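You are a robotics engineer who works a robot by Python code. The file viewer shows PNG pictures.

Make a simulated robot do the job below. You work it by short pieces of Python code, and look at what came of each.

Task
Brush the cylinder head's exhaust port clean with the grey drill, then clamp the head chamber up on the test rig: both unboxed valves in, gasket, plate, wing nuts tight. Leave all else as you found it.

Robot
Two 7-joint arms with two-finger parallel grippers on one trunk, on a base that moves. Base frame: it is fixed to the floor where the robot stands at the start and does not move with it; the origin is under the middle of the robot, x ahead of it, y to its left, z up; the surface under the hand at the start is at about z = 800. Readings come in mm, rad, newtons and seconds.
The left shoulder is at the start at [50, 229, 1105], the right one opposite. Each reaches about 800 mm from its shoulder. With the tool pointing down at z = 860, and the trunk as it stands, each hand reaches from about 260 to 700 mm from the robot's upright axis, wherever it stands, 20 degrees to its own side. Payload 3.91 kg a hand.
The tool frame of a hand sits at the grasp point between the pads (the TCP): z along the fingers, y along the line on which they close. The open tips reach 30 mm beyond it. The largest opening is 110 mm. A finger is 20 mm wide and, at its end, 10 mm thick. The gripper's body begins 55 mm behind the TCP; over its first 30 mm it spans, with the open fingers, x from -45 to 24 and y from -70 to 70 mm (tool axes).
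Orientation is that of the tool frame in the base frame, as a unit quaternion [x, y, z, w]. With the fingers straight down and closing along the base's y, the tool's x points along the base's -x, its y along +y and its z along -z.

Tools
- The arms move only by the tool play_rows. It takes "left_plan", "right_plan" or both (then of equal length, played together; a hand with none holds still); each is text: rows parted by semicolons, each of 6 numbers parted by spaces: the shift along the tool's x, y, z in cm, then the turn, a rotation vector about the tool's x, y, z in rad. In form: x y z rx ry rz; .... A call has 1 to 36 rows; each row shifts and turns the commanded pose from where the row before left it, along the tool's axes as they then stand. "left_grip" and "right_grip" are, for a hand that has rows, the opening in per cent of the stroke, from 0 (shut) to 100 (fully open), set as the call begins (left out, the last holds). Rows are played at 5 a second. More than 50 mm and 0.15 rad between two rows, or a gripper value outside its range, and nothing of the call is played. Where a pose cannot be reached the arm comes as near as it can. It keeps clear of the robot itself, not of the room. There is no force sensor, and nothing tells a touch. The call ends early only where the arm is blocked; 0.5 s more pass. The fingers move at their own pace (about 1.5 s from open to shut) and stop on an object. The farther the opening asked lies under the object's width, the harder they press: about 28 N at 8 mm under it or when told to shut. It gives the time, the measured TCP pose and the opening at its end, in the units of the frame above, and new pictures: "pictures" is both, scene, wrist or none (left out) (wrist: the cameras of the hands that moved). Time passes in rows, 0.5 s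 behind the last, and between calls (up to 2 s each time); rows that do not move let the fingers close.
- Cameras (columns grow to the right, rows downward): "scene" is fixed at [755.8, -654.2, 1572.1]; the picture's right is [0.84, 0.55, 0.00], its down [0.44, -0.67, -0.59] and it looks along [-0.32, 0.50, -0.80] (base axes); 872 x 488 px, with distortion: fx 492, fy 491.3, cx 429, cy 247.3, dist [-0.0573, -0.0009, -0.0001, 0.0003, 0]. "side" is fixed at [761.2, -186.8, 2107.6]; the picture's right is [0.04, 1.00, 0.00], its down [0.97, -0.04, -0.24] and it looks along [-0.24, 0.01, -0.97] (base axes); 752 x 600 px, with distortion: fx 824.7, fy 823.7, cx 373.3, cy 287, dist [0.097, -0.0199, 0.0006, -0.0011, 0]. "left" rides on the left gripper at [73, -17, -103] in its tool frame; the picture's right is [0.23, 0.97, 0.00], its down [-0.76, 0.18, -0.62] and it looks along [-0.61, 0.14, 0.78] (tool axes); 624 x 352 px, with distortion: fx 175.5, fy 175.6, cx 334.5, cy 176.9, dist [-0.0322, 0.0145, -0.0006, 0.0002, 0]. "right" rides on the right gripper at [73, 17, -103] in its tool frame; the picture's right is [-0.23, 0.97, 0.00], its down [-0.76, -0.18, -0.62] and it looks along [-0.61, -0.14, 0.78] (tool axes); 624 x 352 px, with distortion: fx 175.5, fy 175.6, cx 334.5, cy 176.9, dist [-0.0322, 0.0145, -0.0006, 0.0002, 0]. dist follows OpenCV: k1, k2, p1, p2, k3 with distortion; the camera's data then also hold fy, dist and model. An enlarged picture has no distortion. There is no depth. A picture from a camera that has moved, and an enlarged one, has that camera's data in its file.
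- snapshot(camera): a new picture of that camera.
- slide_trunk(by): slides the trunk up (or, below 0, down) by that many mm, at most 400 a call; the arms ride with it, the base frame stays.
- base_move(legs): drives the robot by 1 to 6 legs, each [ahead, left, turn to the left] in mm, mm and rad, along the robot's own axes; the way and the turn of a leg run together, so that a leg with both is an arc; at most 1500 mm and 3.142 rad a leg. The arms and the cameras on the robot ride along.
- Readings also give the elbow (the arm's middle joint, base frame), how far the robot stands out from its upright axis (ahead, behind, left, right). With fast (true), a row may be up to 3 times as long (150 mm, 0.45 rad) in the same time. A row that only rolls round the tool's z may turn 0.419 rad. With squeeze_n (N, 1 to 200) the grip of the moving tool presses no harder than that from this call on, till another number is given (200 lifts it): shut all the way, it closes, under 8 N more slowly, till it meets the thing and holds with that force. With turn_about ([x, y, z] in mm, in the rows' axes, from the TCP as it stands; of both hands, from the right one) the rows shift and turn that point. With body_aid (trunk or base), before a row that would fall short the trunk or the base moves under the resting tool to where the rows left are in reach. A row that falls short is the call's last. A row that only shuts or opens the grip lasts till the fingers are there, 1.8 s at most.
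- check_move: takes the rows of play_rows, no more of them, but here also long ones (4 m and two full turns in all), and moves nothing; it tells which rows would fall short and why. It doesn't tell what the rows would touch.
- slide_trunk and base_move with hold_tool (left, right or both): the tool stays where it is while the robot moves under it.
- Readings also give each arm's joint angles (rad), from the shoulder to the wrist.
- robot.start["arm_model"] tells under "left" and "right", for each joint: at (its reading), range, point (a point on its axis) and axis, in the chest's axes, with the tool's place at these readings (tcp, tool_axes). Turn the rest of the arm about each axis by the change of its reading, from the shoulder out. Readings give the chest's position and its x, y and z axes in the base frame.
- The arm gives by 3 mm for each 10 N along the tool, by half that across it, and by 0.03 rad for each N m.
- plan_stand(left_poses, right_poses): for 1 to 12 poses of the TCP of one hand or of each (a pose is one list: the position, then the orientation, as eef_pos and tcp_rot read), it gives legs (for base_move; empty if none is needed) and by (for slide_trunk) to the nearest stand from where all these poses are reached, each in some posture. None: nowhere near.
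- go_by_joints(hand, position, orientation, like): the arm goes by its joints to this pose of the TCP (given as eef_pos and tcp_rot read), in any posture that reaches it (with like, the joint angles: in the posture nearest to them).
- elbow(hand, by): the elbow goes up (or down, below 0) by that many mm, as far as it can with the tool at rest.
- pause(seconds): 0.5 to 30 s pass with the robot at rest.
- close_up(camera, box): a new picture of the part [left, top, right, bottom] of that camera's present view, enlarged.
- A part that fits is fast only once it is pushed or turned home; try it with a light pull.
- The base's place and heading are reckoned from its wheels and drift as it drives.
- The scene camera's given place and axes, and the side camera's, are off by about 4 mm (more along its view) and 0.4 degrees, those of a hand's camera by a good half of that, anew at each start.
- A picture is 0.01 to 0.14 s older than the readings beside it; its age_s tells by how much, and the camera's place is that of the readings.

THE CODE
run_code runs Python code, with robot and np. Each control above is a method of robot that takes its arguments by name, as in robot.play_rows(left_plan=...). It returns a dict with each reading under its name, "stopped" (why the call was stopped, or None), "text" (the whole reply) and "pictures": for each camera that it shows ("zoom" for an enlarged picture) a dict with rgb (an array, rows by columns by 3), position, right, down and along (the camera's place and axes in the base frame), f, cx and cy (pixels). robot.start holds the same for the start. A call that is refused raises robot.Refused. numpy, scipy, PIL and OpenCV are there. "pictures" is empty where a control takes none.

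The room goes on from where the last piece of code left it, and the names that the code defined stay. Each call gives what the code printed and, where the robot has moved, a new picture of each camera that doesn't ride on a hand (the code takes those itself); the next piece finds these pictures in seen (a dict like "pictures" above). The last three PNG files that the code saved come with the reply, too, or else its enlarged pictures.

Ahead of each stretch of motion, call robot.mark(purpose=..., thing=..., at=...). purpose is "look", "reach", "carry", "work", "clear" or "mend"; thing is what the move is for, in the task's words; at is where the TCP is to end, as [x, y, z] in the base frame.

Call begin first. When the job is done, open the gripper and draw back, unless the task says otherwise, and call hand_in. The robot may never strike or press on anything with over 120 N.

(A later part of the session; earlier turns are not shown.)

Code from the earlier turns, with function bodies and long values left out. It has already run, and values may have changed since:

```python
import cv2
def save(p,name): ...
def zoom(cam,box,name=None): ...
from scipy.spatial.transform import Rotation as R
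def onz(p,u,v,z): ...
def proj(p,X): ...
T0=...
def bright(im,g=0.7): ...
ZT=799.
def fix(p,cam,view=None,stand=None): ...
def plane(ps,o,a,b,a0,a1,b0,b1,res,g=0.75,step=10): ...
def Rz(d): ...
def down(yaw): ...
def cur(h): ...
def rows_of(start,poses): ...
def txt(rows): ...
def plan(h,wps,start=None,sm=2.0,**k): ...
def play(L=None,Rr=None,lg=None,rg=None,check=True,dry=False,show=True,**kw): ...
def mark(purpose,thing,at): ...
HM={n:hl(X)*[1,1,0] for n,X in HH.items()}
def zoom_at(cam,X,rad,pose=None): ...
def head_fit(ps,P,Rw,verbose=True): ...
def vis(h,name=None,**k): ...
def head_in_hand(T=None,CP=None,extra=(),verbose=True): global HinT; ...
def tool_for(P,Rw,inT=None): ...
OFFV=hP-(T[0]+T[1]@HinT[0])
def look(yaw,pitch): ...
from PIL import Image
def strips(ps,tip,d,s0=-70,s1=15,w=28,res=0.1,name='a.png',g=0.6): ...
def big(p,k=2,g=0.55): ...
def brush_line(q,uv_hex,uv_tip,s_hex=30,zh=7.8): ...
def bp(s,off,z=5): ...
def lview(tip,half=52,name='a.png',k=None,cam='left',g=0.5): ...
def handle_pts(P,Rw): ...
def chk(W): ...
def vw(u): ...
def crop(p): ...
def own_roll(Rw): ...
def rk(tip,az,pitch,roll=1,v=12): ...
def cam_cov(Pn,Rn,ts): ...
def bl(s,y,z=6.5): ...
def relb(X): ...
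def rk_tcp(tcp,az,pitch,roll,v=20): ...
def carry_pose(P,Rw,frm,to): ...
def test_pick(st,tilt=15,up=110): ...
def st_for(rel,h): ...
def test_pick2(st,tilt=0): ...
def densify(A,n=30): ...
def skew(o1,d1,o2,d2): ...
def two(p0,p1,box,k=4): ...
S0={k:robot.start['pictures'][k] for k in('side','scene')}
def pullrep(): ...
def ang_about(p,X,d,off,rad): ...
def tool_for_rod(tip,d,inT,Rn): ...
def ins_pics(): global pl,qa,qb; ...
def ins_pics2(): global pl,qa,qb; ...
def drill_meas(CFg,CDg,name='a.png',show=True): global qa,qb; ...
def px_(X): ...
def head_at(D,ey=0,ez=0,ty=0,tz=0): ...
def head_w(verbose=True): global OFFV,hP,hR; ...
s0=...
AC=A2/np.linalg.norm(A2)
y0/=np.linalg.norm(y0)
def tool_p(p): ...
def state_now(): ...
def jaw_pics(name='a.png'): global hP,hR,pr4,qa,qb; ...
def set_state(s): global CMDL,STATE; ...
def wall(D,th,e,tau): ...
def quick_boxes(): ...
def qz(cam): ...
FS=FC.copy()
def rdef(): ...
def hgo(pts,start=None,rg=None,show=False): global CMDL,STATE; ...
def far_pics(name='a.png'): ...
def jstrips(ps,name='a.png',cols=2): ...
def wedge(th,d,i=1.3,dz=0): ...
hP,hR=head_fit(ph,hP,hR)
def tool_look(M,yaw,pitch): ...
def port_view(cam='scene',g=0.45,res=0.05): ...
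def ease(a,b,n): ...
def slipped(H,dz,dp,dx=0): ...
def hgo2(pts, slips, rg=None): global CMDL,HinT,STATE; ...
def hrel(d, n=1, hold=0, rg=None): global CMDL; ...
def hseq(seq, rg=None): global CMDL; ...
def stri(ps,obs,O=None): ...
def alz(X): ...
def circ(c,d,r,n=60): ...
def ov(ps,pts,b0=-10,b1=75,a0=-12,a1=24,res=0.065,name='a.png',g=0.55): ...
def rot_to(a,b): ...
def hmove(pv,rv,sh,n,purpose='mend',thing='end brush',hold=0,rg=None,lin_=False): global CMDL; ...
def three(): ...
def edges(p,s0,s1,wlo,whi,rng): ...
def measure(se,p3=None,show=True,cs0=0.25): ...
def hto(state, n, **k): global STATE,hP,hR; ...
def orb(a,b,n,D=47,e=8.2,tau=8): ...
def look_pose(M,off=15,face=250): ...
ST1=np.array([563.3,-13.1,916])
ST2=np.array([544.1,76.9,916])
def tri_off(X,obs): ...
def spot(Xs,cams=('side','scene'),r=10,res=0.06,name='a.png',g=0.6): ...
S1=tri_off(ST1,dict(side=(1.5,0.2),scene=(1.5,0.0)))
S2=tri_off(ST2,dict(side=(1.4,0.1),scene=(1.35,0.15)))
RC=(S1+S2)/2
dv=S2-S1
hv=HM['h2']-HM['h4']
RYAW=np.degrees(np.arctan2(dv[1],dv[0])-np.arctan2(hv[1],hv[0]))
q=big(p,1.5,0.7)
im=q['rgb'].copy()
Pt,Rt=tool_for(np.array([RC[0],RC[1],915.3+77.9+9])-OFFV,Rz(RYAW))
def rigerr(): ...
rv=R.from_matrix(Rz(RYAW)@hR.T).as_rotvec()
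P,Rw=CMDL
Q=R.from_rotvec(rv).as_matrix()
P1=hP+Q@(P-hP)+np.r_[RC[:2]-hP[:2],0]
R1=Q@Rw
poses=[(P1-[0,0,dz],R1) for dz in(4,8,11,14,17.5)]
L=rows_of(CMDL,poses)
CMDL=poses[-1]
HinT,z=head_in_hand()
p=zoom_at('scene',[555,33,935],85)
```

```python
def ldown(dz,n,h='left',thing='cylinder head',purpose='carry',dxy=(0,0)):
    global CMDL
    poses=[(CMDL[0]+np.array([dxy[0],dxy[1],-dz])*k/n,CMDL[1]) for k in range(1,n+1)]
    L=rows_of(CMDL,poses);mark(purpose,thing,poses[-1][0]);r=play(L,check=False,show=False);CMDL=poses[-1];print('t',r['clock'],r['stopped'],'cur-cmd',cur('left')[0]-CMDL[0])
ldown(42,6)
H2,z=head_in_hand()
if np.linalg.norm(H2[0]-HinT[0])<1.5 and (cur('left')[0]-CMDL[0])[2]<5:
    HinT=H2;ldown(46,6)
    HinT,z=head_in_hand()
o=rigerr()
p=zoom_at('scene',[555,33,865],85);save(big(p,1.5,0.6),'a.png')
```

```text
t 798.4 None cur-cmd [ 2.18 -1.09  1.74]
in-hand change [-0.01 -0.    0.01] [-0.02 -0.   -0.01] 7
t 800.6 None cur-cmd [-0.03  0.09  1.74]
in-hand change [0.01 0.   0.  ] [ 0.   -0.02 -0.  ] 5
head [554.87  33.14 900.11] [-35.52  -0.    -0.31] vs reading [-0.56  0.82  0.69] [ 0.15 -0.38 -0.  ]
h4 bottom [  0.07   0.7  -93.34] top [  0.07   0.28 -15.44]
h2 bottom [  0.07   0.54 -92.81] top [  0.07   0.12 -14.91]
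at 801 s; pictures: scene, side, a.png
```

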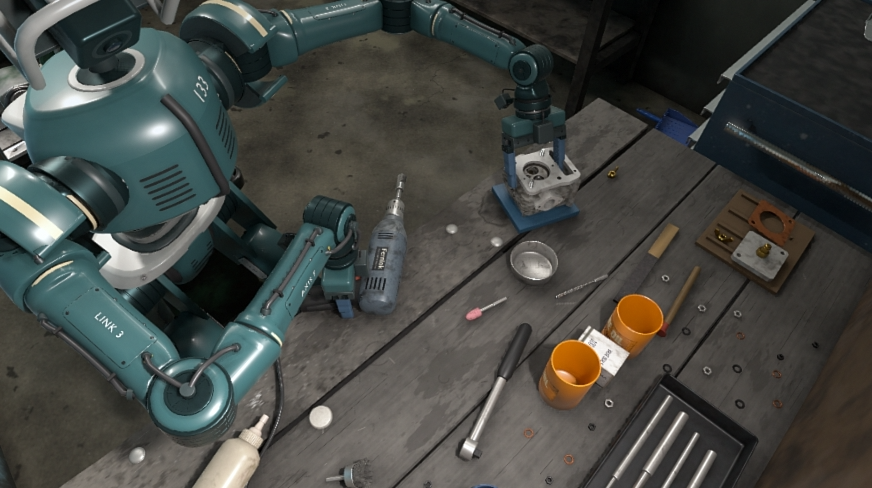

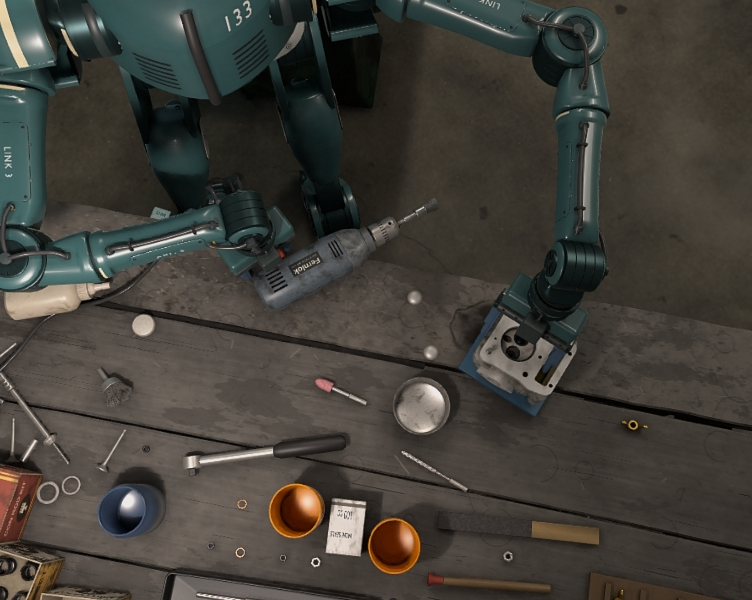

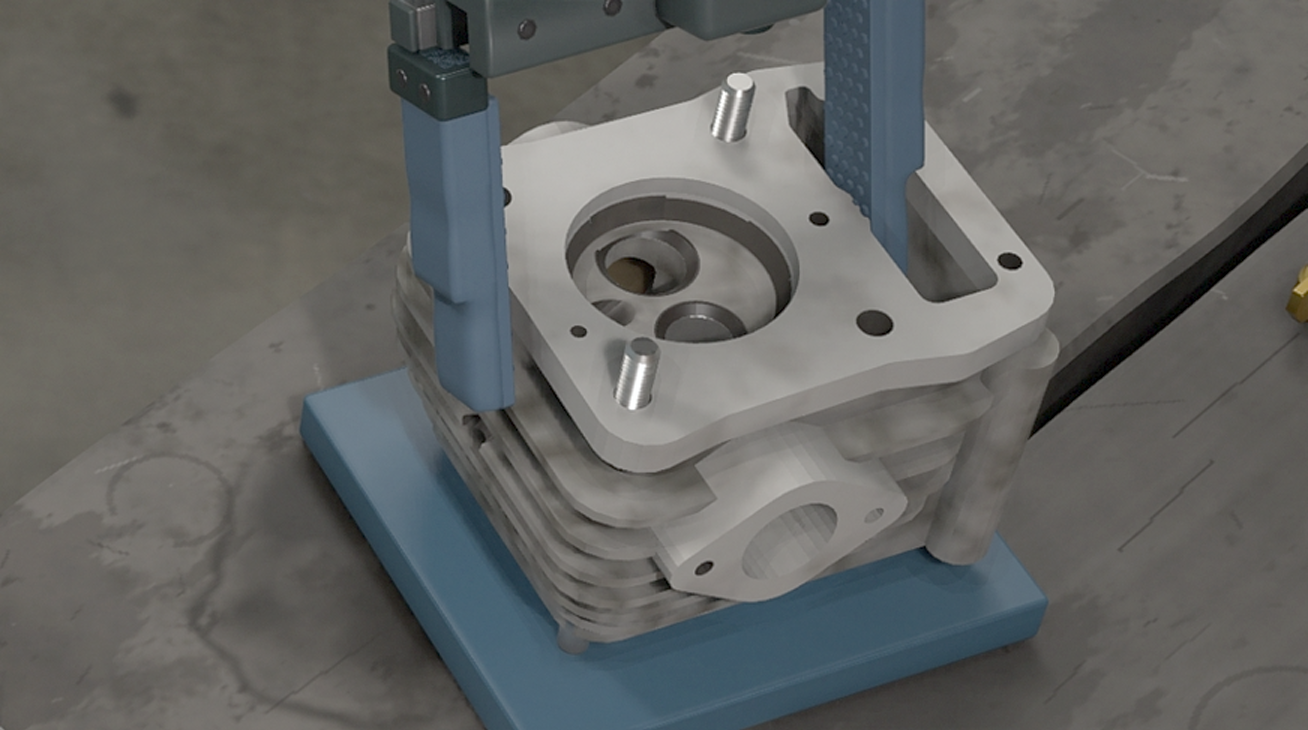

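```python
ldown(9.8,3)
HinT,z=head_in_hand()
o=rigerr()
Tr=cur('right')
q=fix(robot.snapshot(camera='right')['pictures']['right'],'right')
im=plane([q],[Tr[0][0],Tr[0][1],832],-Tr[1][:,0]*-1,Tr[1][:,1],-40,130,-90,90,0.2,g=0.6,step=10)
Image.fromarray(im).save('a.png');print(Tr[1].round(2))
```

```text
t 801.6 None cur-cmd [0.86 0.8  5.44]
in-hand change [ 0. -0.  0.] [ 0.   -0.    0.01] 5
head [555.22  32.81 892.64] [-35.48  -0.05  -0.16] vs reading [-1.13 -0.21 -0.71] [ 0.07 -0.21  0.03]
h4 bottom [   0.51    0.18 -100.7 ] top [  0.45  -0.05 -22.8 ]
h2 bottom [   0.45    0.01 -100.41] top [  0.38  -0.21 -22.51]
[[-0.82 -0.57  0.  ]
 [-0.57  0.82  0.  ]
 [-0.   -0.   -1.  ]]
at 802 s; pictures: scene, side, a.png
```

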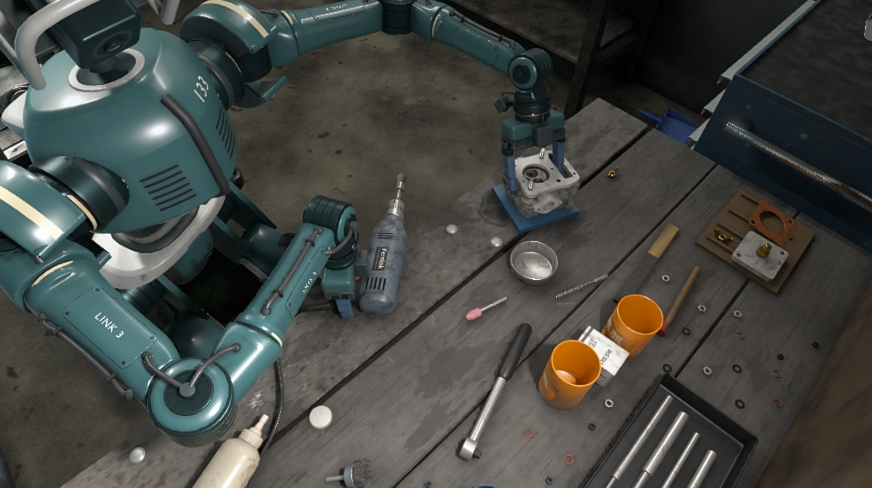

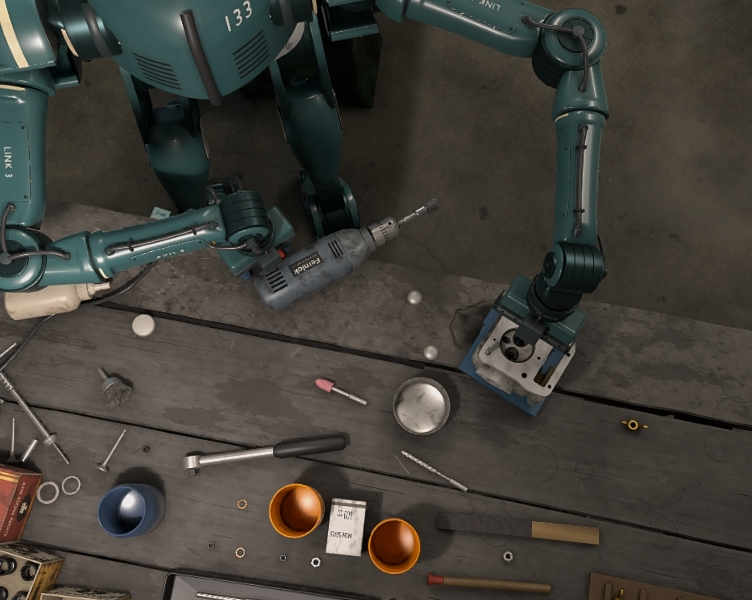

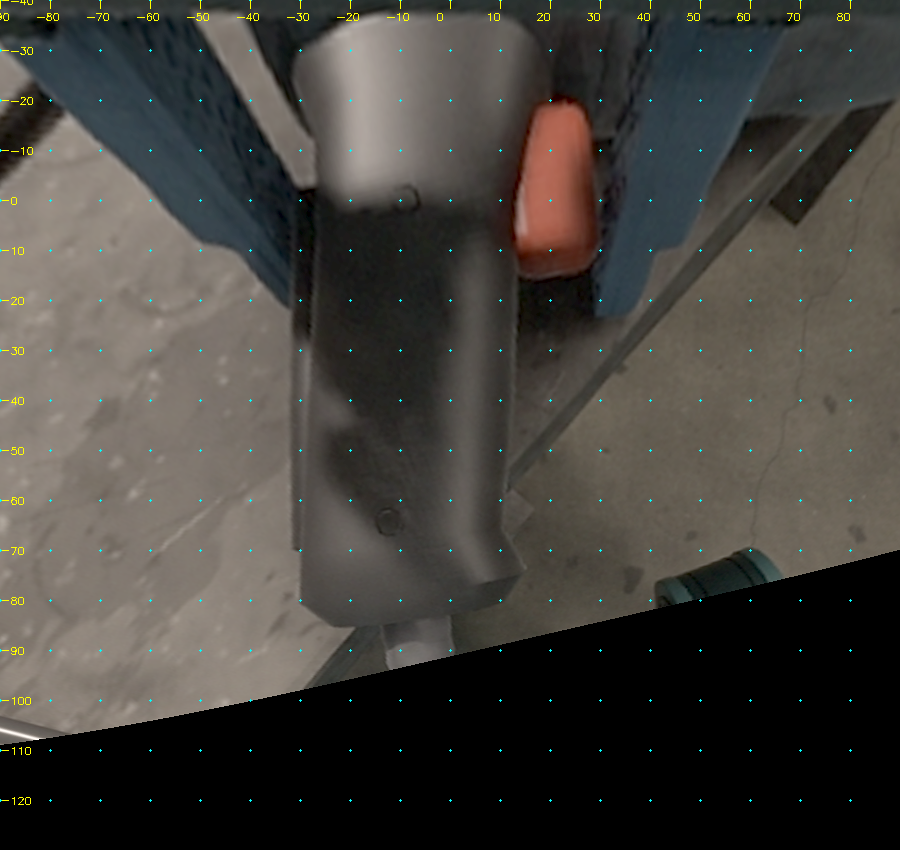

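```python
P,Rw=CMDL
LW=(np.array([470,150,1010.]),down(0))
L=plan('left',[(P+[0,0,3],Rw,3),(P+[0,0,3]-Rw[:,2]*42,Rw,16),(P+[-35,30,95],Rw,30),(LW[0],LW[1],30)],start=CMDL,delay=2,w=0.11)
Pr,Rr_=cur('right')
Rr=plan('right',[(Pr+Rr_@[0,-2.5,0],None,3),(Pr+Rr_@[30,-2.5,0],None,8),(Pr+Rr_@[31,-9.2,0],None,5)],delay=1,sm=1.0)
print(len(L),len(Rr))
mark('clear','cylinder head',LW[0])
r=play(L,Rr,lg=101,rg=71)
hP,hR=head_fit([zoom_at('side',hP+hR@[0,15,0],72),zoom_at('scene',hP+hR@[0,15,0],72)],hP,hR)
pc=[zoom_at('side',FS+AC*15,70),zoom_at('scene',FS+AC*15,70)]
strips(pc,FS,AC,-55,85,26,0.12,'a.png')
p=zoom_at('side',hP-[0,0,15],32);save(big(p,1.6,0.45),'b.png')
Tr=cur('right');q=fix(robot.snapshot(camera='right')['pictures']['right'],'right')
Image.fromarray(plane([q],[Tr[0][0],Tr[0][1],832],Tr[1][:,0],Tr[1][:,1],-50,90,-90,90,0.25,g=0.6,step=10)).save('c.png')
```

```text
17 8
t 806.0 stopped: None
  left [ 469.87  149.06 1012.8 ] yaw -0.2 z [  0.8    0.8  -99.99] w 101.1 q [ 1.8   1.05 -1.6   1.12  1.59 -1.76 -0.11]
  right [ 363.4  -378.32  837.2 ] yaw 34.5 z [   0.19    0.06 -100.  ] w 70.5 q [ 1.33  0.34 -1.61  2.04  1.31 -1.57  1.27]
head [555.25  32.81 892.45] [-35.48  -0.05  -0.07] [(0, 'h1', np.float64(0.15)), (0, 'h3', np.float64(0.07)), (0, 's1', np.float64(0.11)), (0, 's2', np.float64(0.06)), (0, 's3', np.float64(0.08)), (0, 's4', np.float64(0.12)), (1, 'h1', np.float64(0.03)), (1, 'h3', np.float64(0.09)), (1, 's1', np.float64(0.11)), (1, 's2', np.float64(0.13)), (1, 's3', np.float64(0.1)), (1, 's4', np.float64(0.03))]
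at 806 s; pictures: scene, side, a.png, b.png, c.png
```

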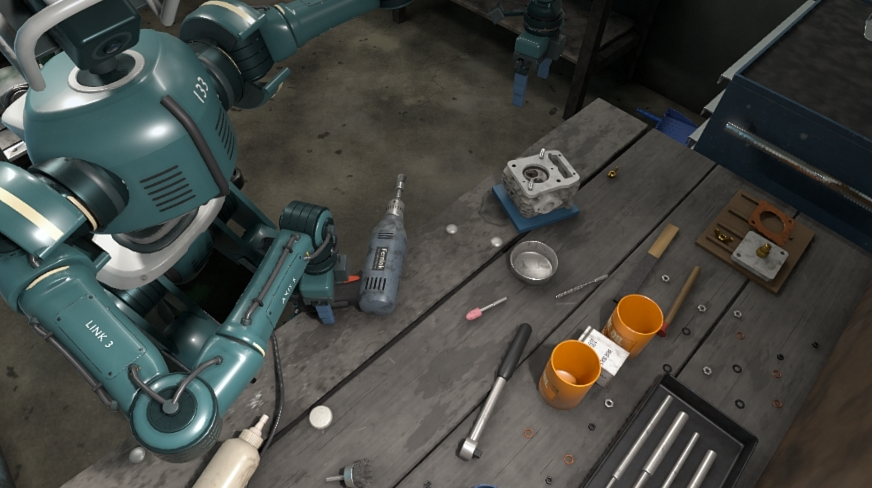

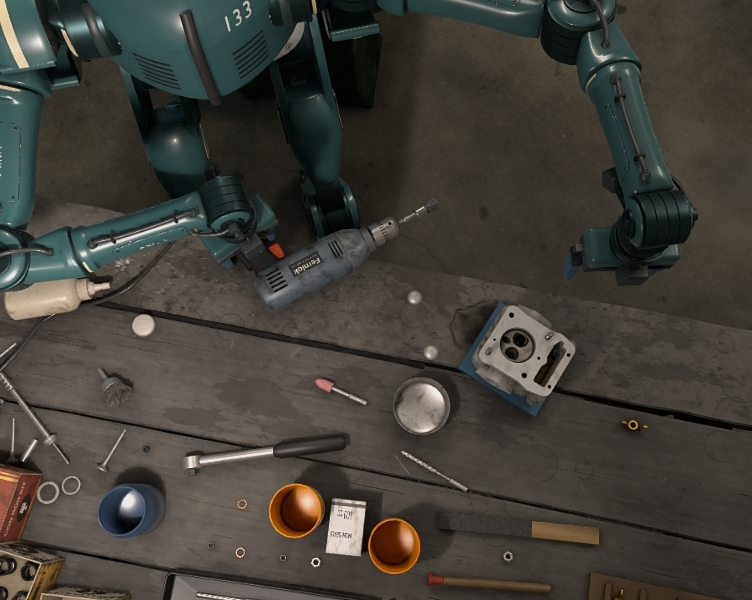

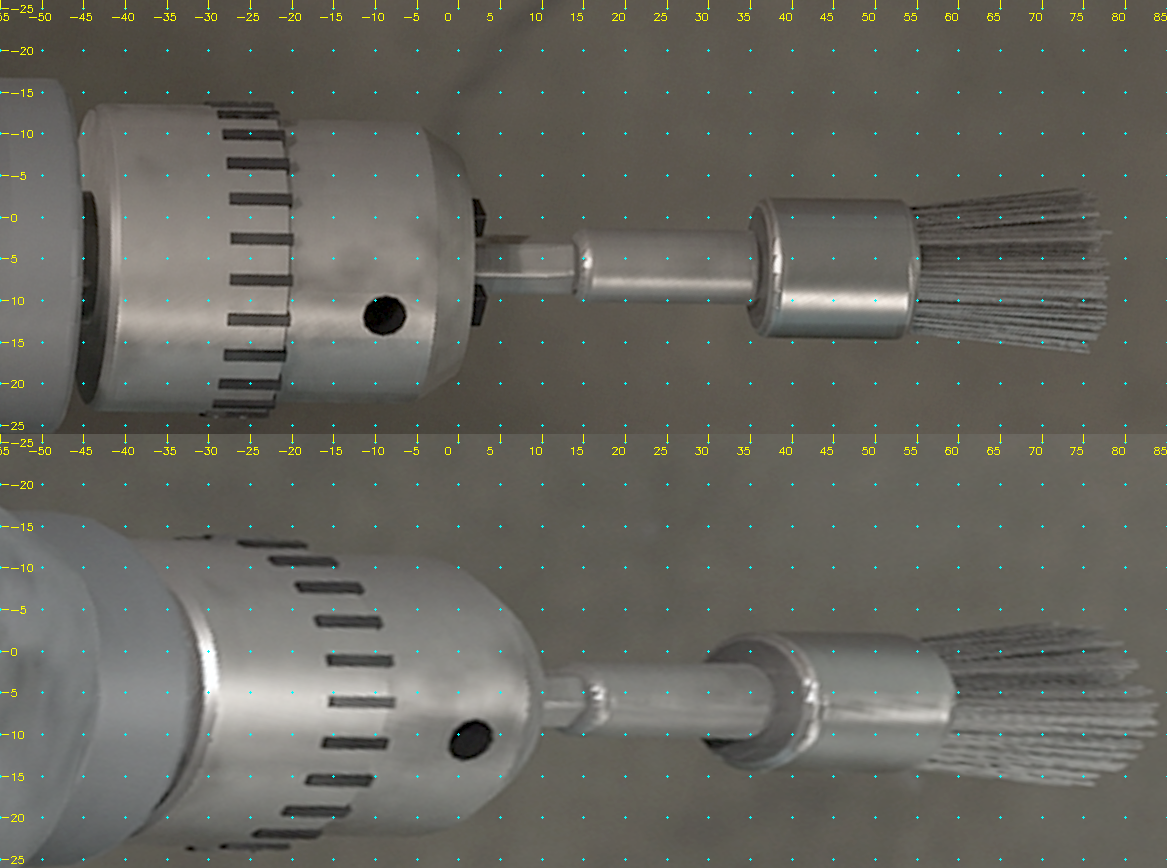

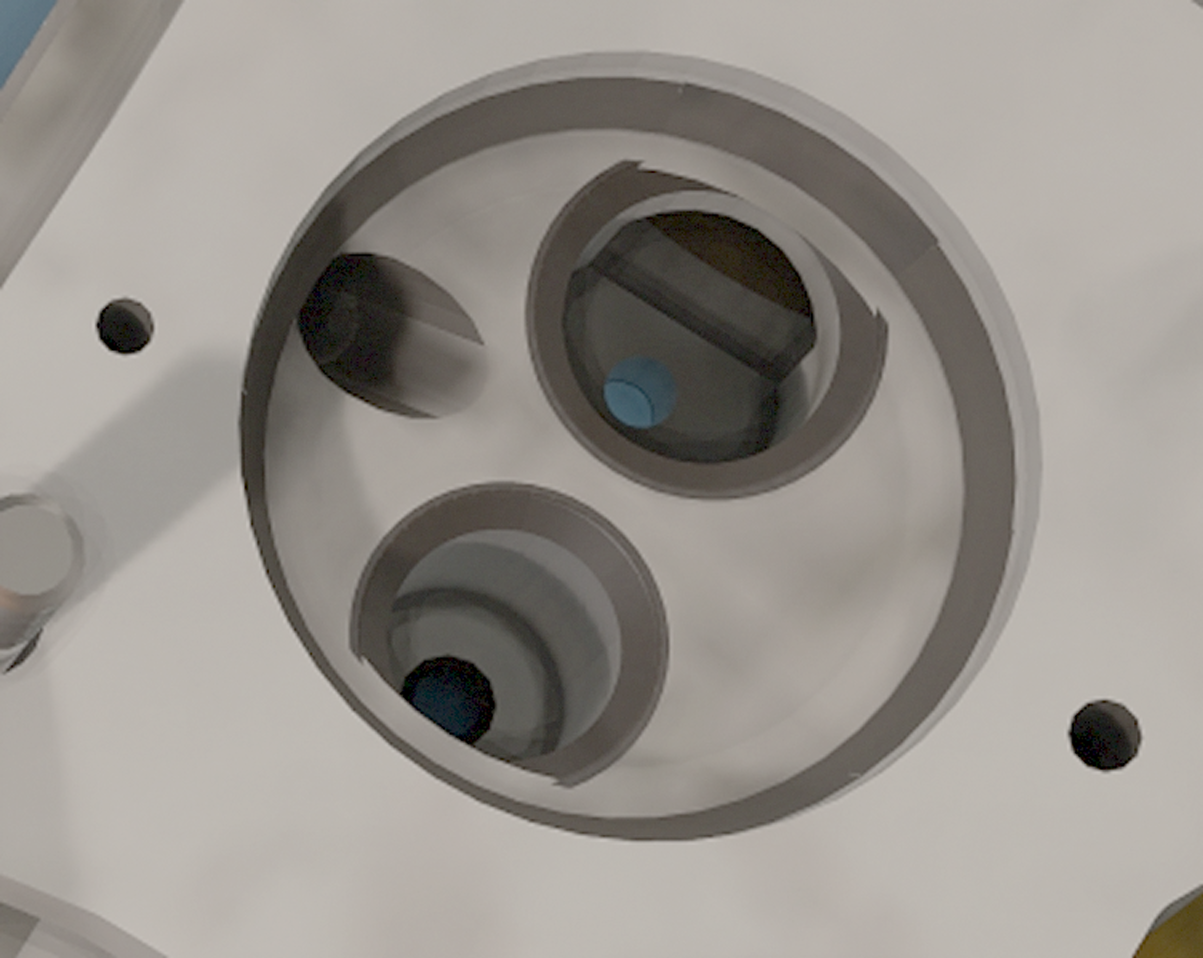

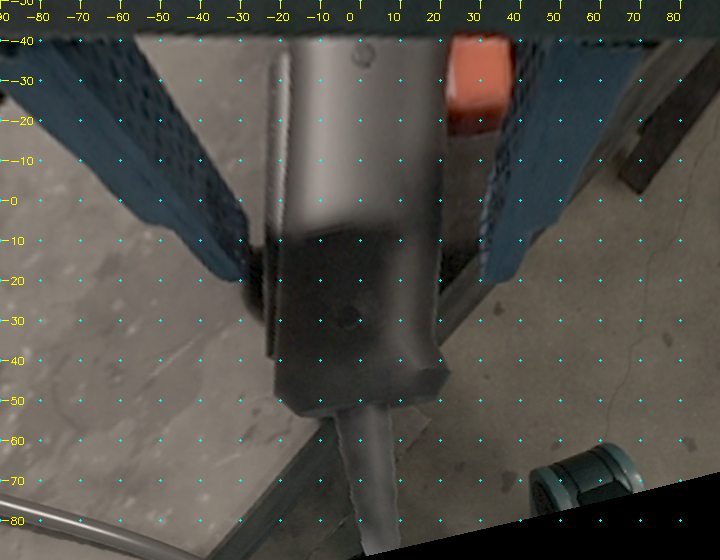

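```python
Pr,Rr_=cur('right');C0=FS-5.3*y0;Q=Rz(-0.9)
Ph=np.array([360.2,-173.5,C0[2]])+Q@(Pr-C0);print(Ph-Pr)
mark('carry','grey drill',Ph)
Rr=plan('right',[(Ph,Q@Rr_,9)],delay=3,sm=2.0)
r=play(None,Rr,rg=0,check=False)
s1_=robot.snapshot(camera='side')['pictures']['side']
Image.fromarray(two(s0,s1_,(0,170,440,360),k=2)).save('a.png') if False else None
Image.fromarray(np.vstack([cv2.resize(bright(p['rgb'],0.6)[170:360,0:450],None,fx=2.6,fy=2.6,interpolation=cv2.INTER_CUBIC) for p in(s0,s1_)])).save('a.png')
pv_=zoom('side',[0,380,160,508]);save(big(pv_,1.6,0.6),'b.png')
```

```text
[ 16.82 -37.54   0.  ]
t 808.8 stopped: None
  left [ 469.36  149.95 1012.2 ] yaw -0.2 z [  0.8    0.8  -99.99] w 101.1 q [ 1.8   1.05 -1.6   1.12  1.59 -1.76 -0.11]
  right [ 380.03 -415.02  837.9 ] yaw 34.7 z [   0.45    0.56 -100.  ] w 53.8 q [ 1.33  0.47 -1.6   2.09  1.31 -1.55  1.19]
Traceback (most recent call last):
  File "code390", line 8, in <module>
    Image.fromarray(np.vstack([cv2.resize(bright(p['rgb'],0.6)[170:360,0:450],None,fx=2.6,fy=2.6,interpolation=cv2.INTER_CUBIC) for p in(s0,s1_)])).save('a.png')
                                                 ~^^^^^^^
TypeError: 'int' object is not subscriptable
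at 809 s; pictures: scene, side
```

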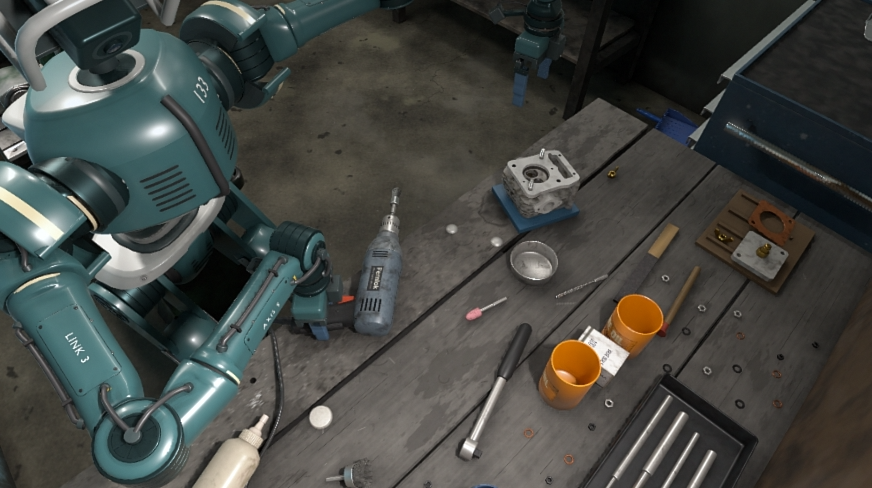

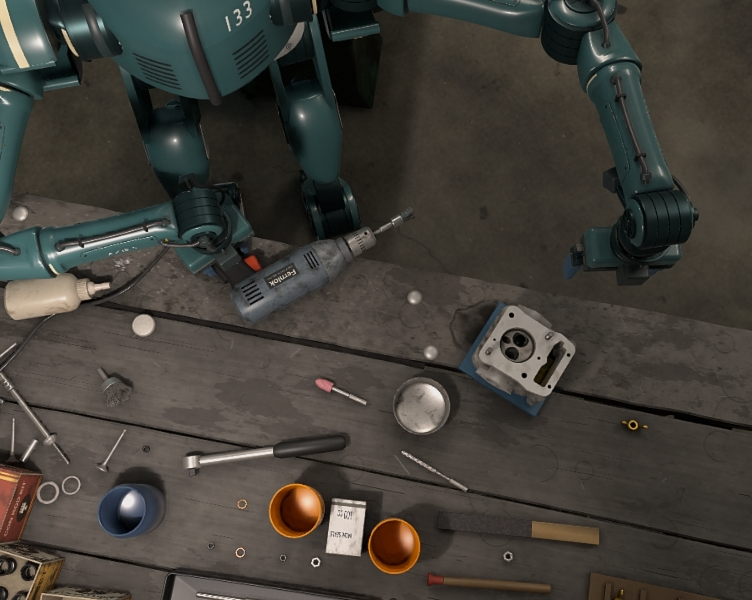

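```python
s00=robot.start['pictures']['side'];c00=robot.start['pictures']['scene']
Image.fromarray(np.vstack([cv2.resize(bright(p['rgb'],0.6)[170:360,0:450],None,fx=2.6,fy=2.6,interpolation=cv2.INTER_CUBIC) for p in(s00,s1_)])).save('a.png')
pv_=zoom('side',[0,380,160,508]);save(big(pv_,1.6,0.6),'b.png')
Image.fromarray(two(s00,s1_,(0,250,200,600),k=3)).save('c.png')
```

```text
at 809 s; pictures: a.png, b.png, c.png
```

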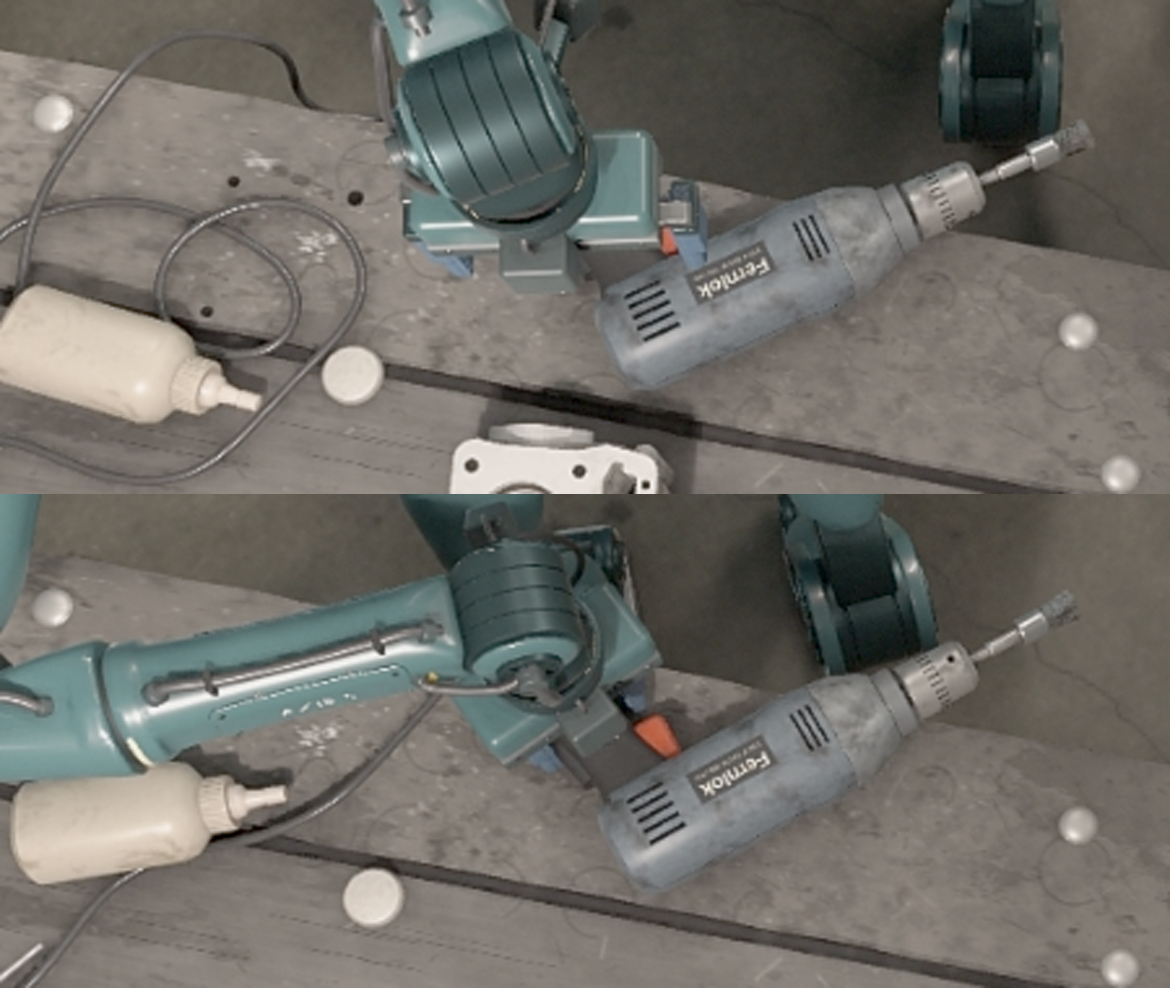

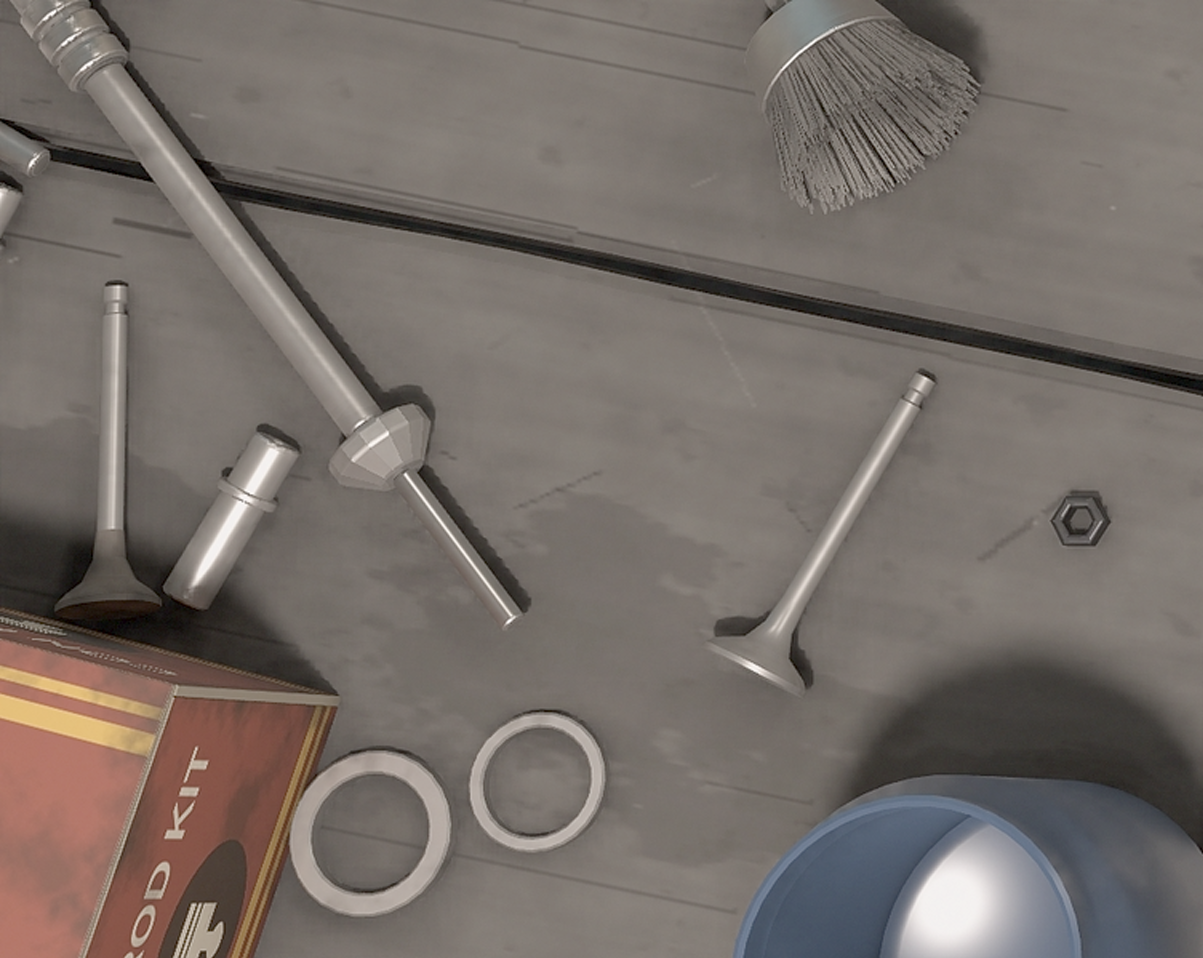

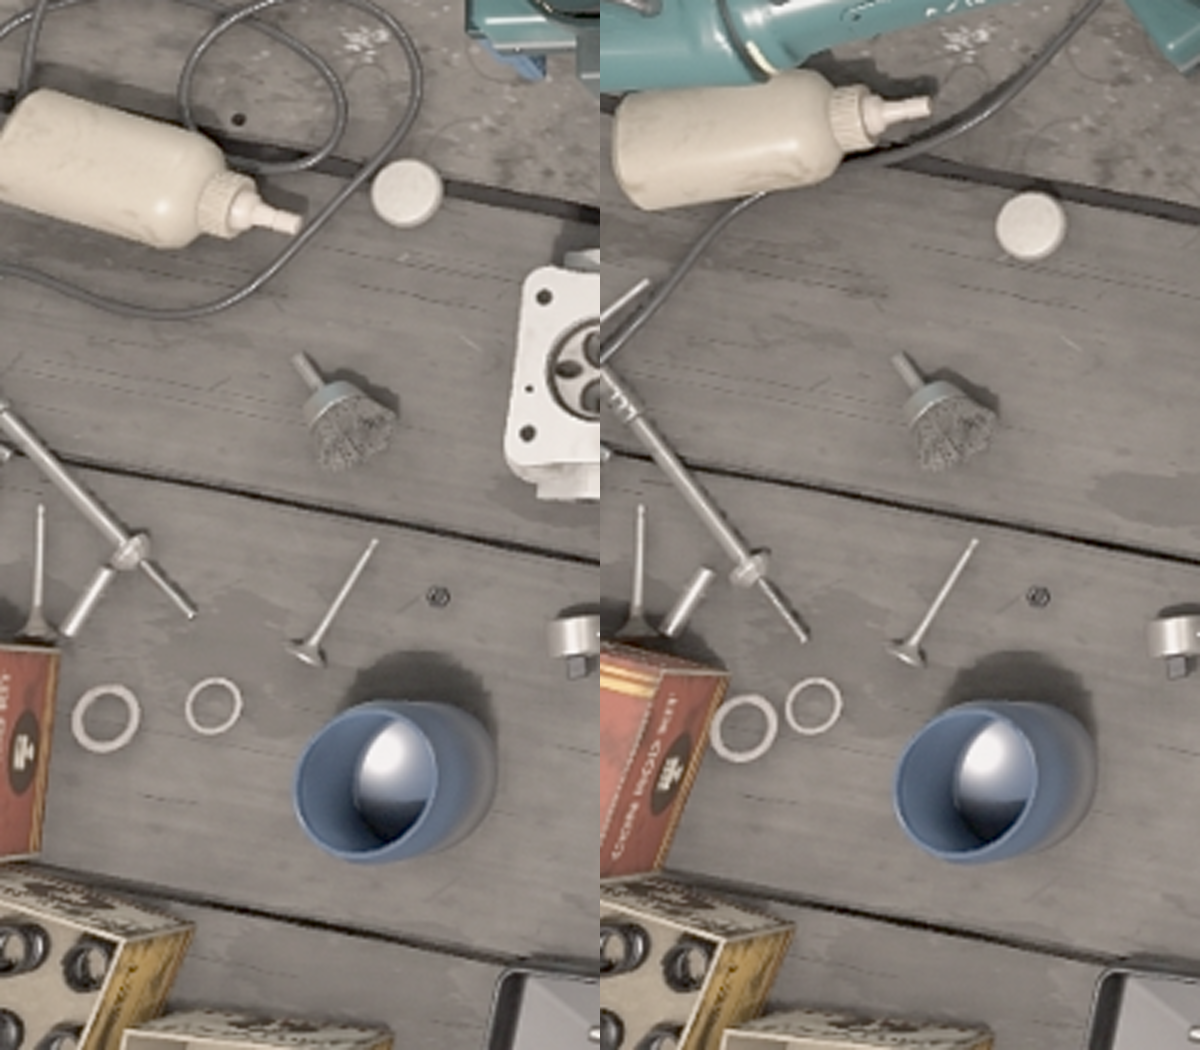

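```python
print({k:len(v) for k,v in T0.items()})
ts=[fix(t,'side') for t in T0['side']];tc=[fix(t,'scene') for t in T0['scene']]
ZT_=ZT;print(ZT)
ex,ey_=np.array([1.,0,0]),np.array([0,1.,0])
now=[zoom('side',[0,250,130,354]),zoom('side',[90,280,200,368])];now=[fix(p,'side') for p in now]
a0=plane(ts,[440,-690,ZT+30],ex,ey_,-70,70,-80,110,0.18,g=0.9,step=10);a1=plane(now,[440,-690,ZT+30],ex,ey_,-70,70,-80,110,0.18,g=0.9,step=10)
Image.fromarray(np.vstack([a0,a1])).save('a.png')
def norm_(im): g=im.astype(float).mean(2);lo,hi=np.percentile(g[g>0.75*np.percentile(g,90)],[1,99.5]);return np.clip((g-lo)/(hi-lo),0,1)*255
b0=plane(ts,[467,-558,ZT+10],ex,ey_,-24,24,-24,24,0.08,g=1,step=0);b1=plane(now,[485,-545,ZT+10],ex,ey_,-24,24,-24,24,0.08,g=1,step=0)
Image.fromarray(np.hstack([norm_(b0),norm_(b1)]).astype(np.uint8)).save('b.png')
```

```text
{'side': 12, 'scene': 16, 'right': 8, 'left': 8}
798.9921447171939
at 809 s; pictures: a.png, b.png
```

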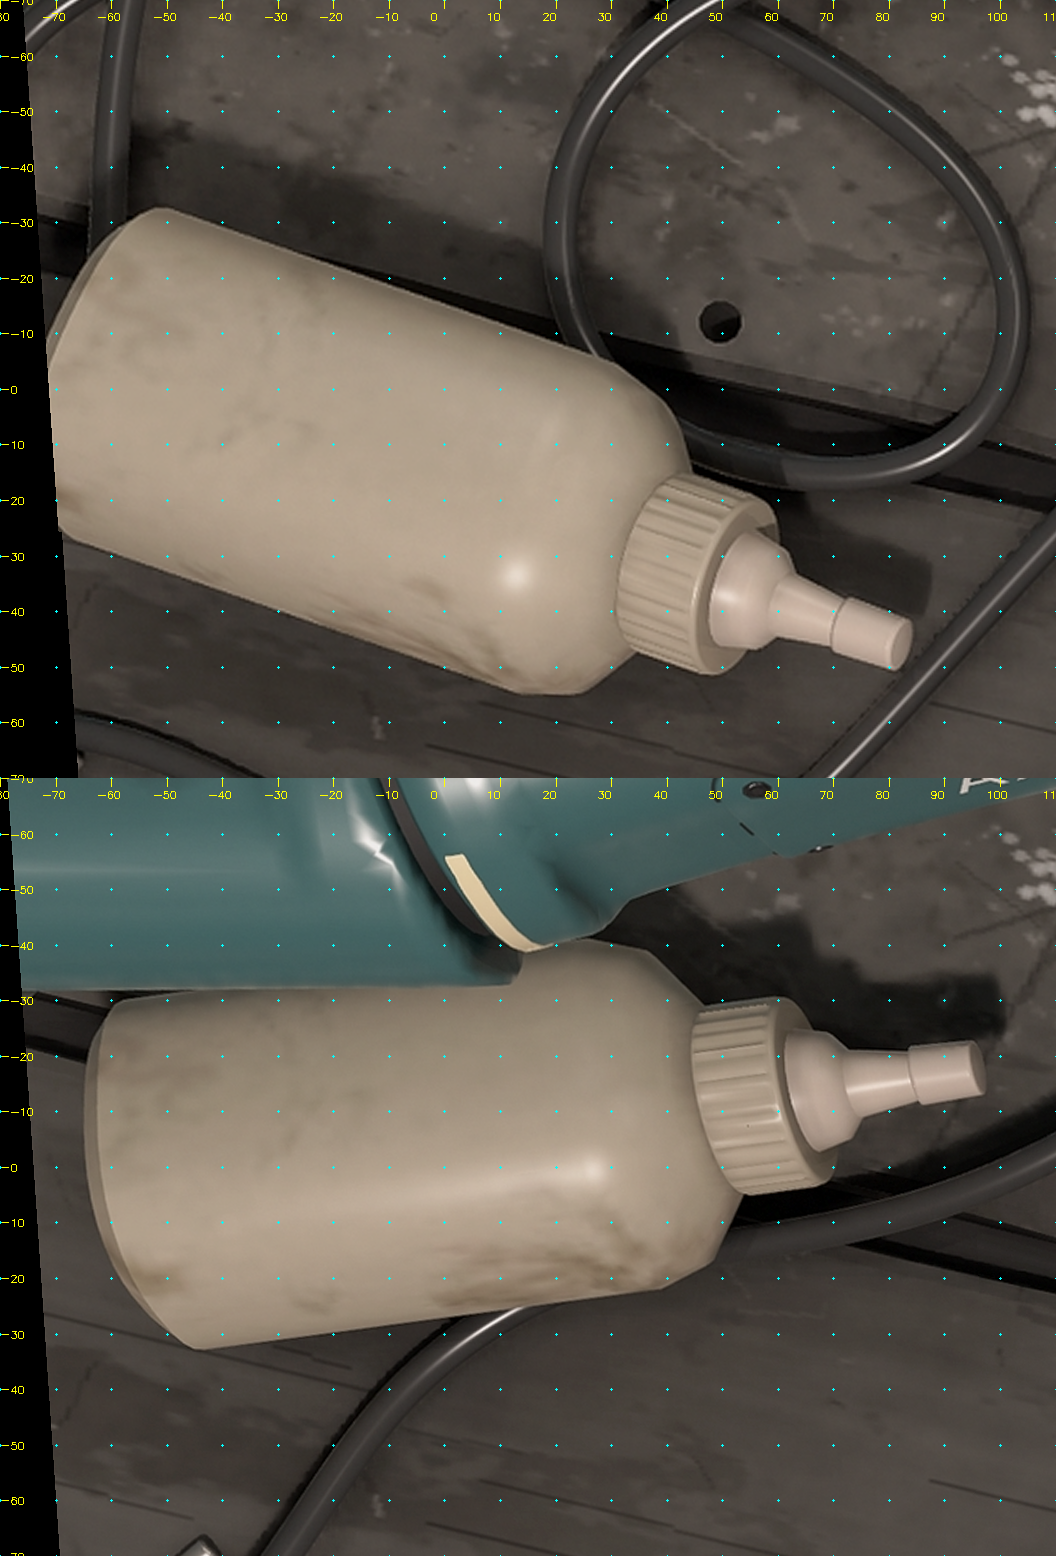

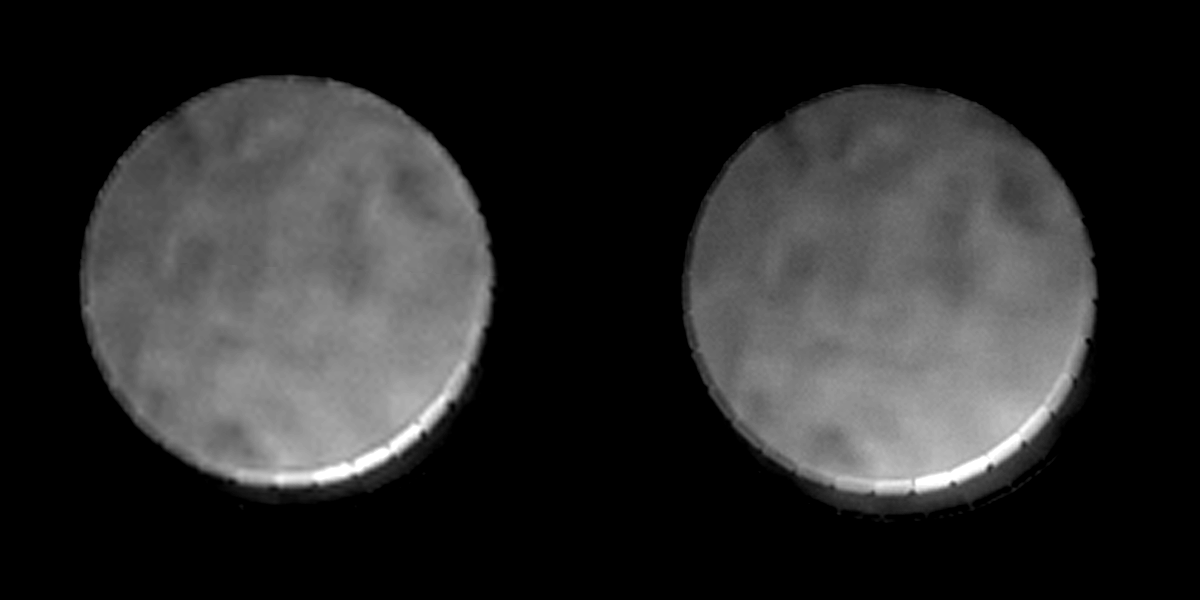

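```python
pv2=big(fix(pv_,'side'),1.6,0.6)
At=onz(pv2,924,376,ZT+2.7);Ah=onz(pv2,757,668,ZT+11.9);Bt=onz(pv2,117,286,ZT+2.7);Bh=onz(pv2,108,605,ZT+10.7)
for t_,h_ in((At,Ah),(Bt,Bh)): d=h_-t_;print(t_.round(1),h_.round(1),np.linalg.norm(d).round(1),np.degrees(np.arctan2(d[1],d[0])).round(1),np.degrees(np.arcsin(d[2]/np.linalg.norm(d))).round(1))
sf=fix(s1_,'side')
for z_ in(880,890,900): print('mug rim',onz(sf,122,510,z_).round(0),np.linalg.norm(onz(sf,98,510,z_)-onz(sf,146,510,z_)).round(0))
print('mug base',onz(sf,141,508,ZT).round(0))
print('box top corner',[onz(pv2,175,690,z_).round(0) for z_ in(840,850,860)],'base',onz(pv2,338,700,ZT).round(0))
print('sleeve',onz(pv2,278,440,ZT+5).round(0),onz(pv2,187,598,ZT+5).round(0))
def vpick(t_,h_,s=22):
    d=(h_-t_)/np.linalg.norm(h_-t_);yaw=np.degrees(np.arctan2(d[1],d[0]));G=t_+d*s;return np.array([G[0],G[1],ZT+31.0]),down(yaw),d,G
GA,RA,dA,gA=vpick(At,Ah);GB,RB,dB,gB=vpick(Bt,Bh,20)
Pr,Rr_=cur('right')
HV=np.array([470,-110,1060.])
def hand_pose(t_,h_,G,Rg,phi=65):
    inT=(Rg.T@(h_-G),Rg.T@((h_-t_)/np.linalg.norm(h_-t_)))
    return tool_for_rod(HV,np.array([0,0,1.]),inT,look(phi,82))
PH,RH=hand_pose(At,Ah,GA,RA);print(PH,RH[:,2])
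wp=[(Pr+[0,0,62],None,20),(GA+[-10,10,60],RA,45),(GA,RA,20),(GA+[0,0,70],RA,25),(PH,RH,45)]
wp+=[(GB+[0,0,90],RB,45),(GB,RB,25),(GB+[0,0,80],RB,25),(PH,RH,45)]
for k in(3,5,7,9):
    s=cur('right');rows=rows_of(s,[(w_[0],w_[1] if w_[1] is not None else Rr_) for w_ in wp[:k]]);print(k,robot.check_move(right_plan=txt(rows))['text'][:300])
print(robot.check_move(left_plan=txt(rows_of(cur('left'),[(HV+[0,0,70],down(0)),(HV+[0,0,25],down(0)),(np.array([545,40,1020.]),down(0)),(np.array([545,40,920.]),down(0))])))['text'][:300])
```

```text
[ 647.1 -569.9  801.7] [ 705.4 -599.3  810.9] 66.0 -26.8 8.0
[ 621.8 -738.5  801.7] [ 687.5 -732.8  809.7] 66.4 4.9 6.9
mug rim [ 766. -546.  880.] 67.0
mug rim [ 766. -543.  890.] 66.0
mug rim [ 766. -540.  900.] 66.0
mug base [ 765. -542.  799.]
box top corner [array([ 706., -706.,  840.]), array([ 707., -702.,  850.]), array([ 707., -697.,  860.])] base [ 708. -689.  799.]
sleeve [ 655. -702.  804.] [ 686. -719.  804.]
[ 459.44 -132.64 1019.54] [ 0.42  0.9  -0.14]
3 every row is in reach
5 every row is in reach
7 every row is in reach
9 every row is in reach
every row is in reach
at 809 s; pictures: scene, side
```

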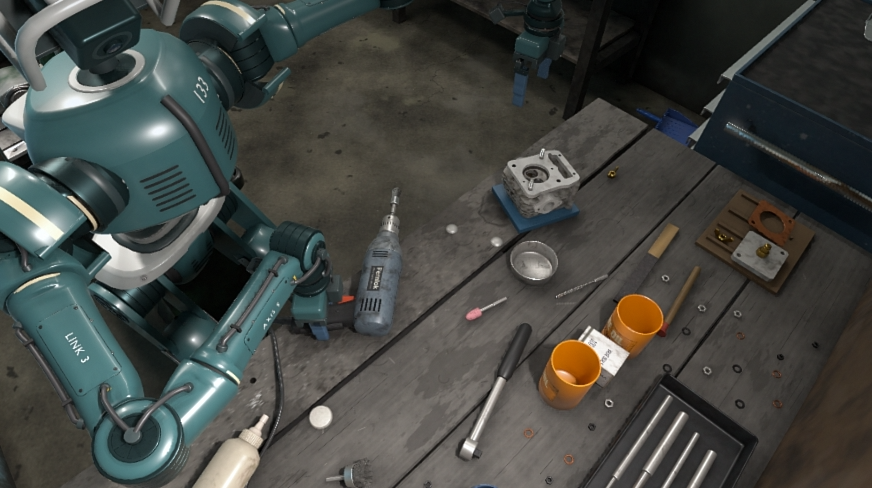

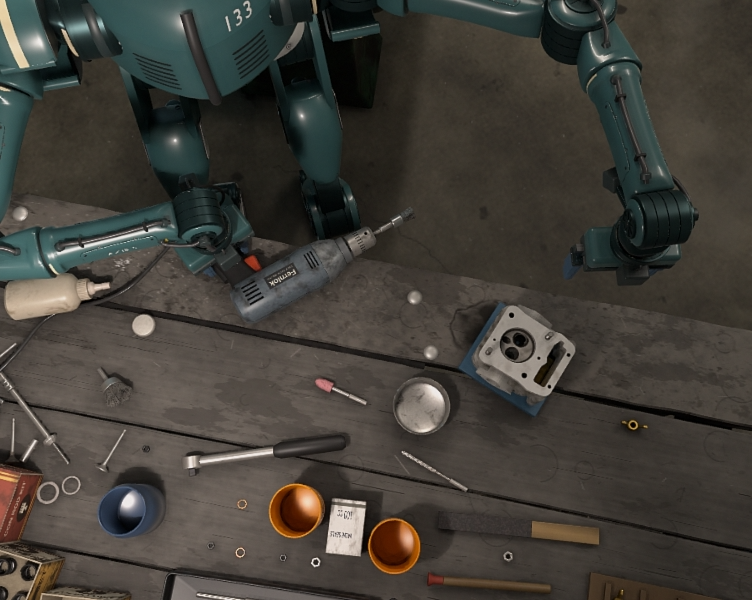

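```python
mark('clear','grey drill',Pr+[0,0,62])
Rr=plan('right',[(Pr+[0,0,62],None,20),(Pr+[70,-50,85],down(18),35),(GA+[-6,4,55],RA,42),(GA+[0,0,40],RA,18)],delay=2)
print(len(Rr))
r=play(None,Rr[:7],rg=70,check=False,show=False)
mark('reach','valve',GA)
r=play(None,Rr[7:],rg=20,check=False)
T,cp=vis('right')
pr_=zoom_at('right',(At+Ah)/2,50,cp)
strips([pr_,zoom_at('side',(At+Ah)/2,45)],At,dA,-15,80,20,0.09,'a.png')
s1_=robot.snapshot(camera='side')['pictures']['side']
Image.fromarray(np.vstack([cv2.resize(bright(p['rgb'],0.6)[170:360,0:450],None,fx=2.4,fy=2.4,interpolation=cv2.INTER_CUBIC) for p in(s00,s1_)])).save('b.png')
```

```text
17
t 814.2 stopped: None
  left [ 469.46  149.65 1012.3 ] yaw -0.2 z [  0.8    0.8  -99.99] w 101.1 q [ 1.8   1.06 -1.61  1.12  1.59 -1.75 -0.11]
  right [ 664.73 -585.62  868.2 ] yaw -27.8 z [  -0.05   -0.19 -100.  ] w 20.3 q [ 1.42  0.62 -1.46  1.13  1.45 -1.54  1.16]
right inliers 14 of 21 med 0.14 dpos [0.65 1.27 0.59] drot mrad [2.15 4.67 0.3 ]
 tool by vision [ 665.09 -583.87  869.28] reading [ 664.73 -585.62  868.2 ] z [  -0.5     0.06 -100.  ]
at 814 s; pictures: scene, side, a.png, b.png
```

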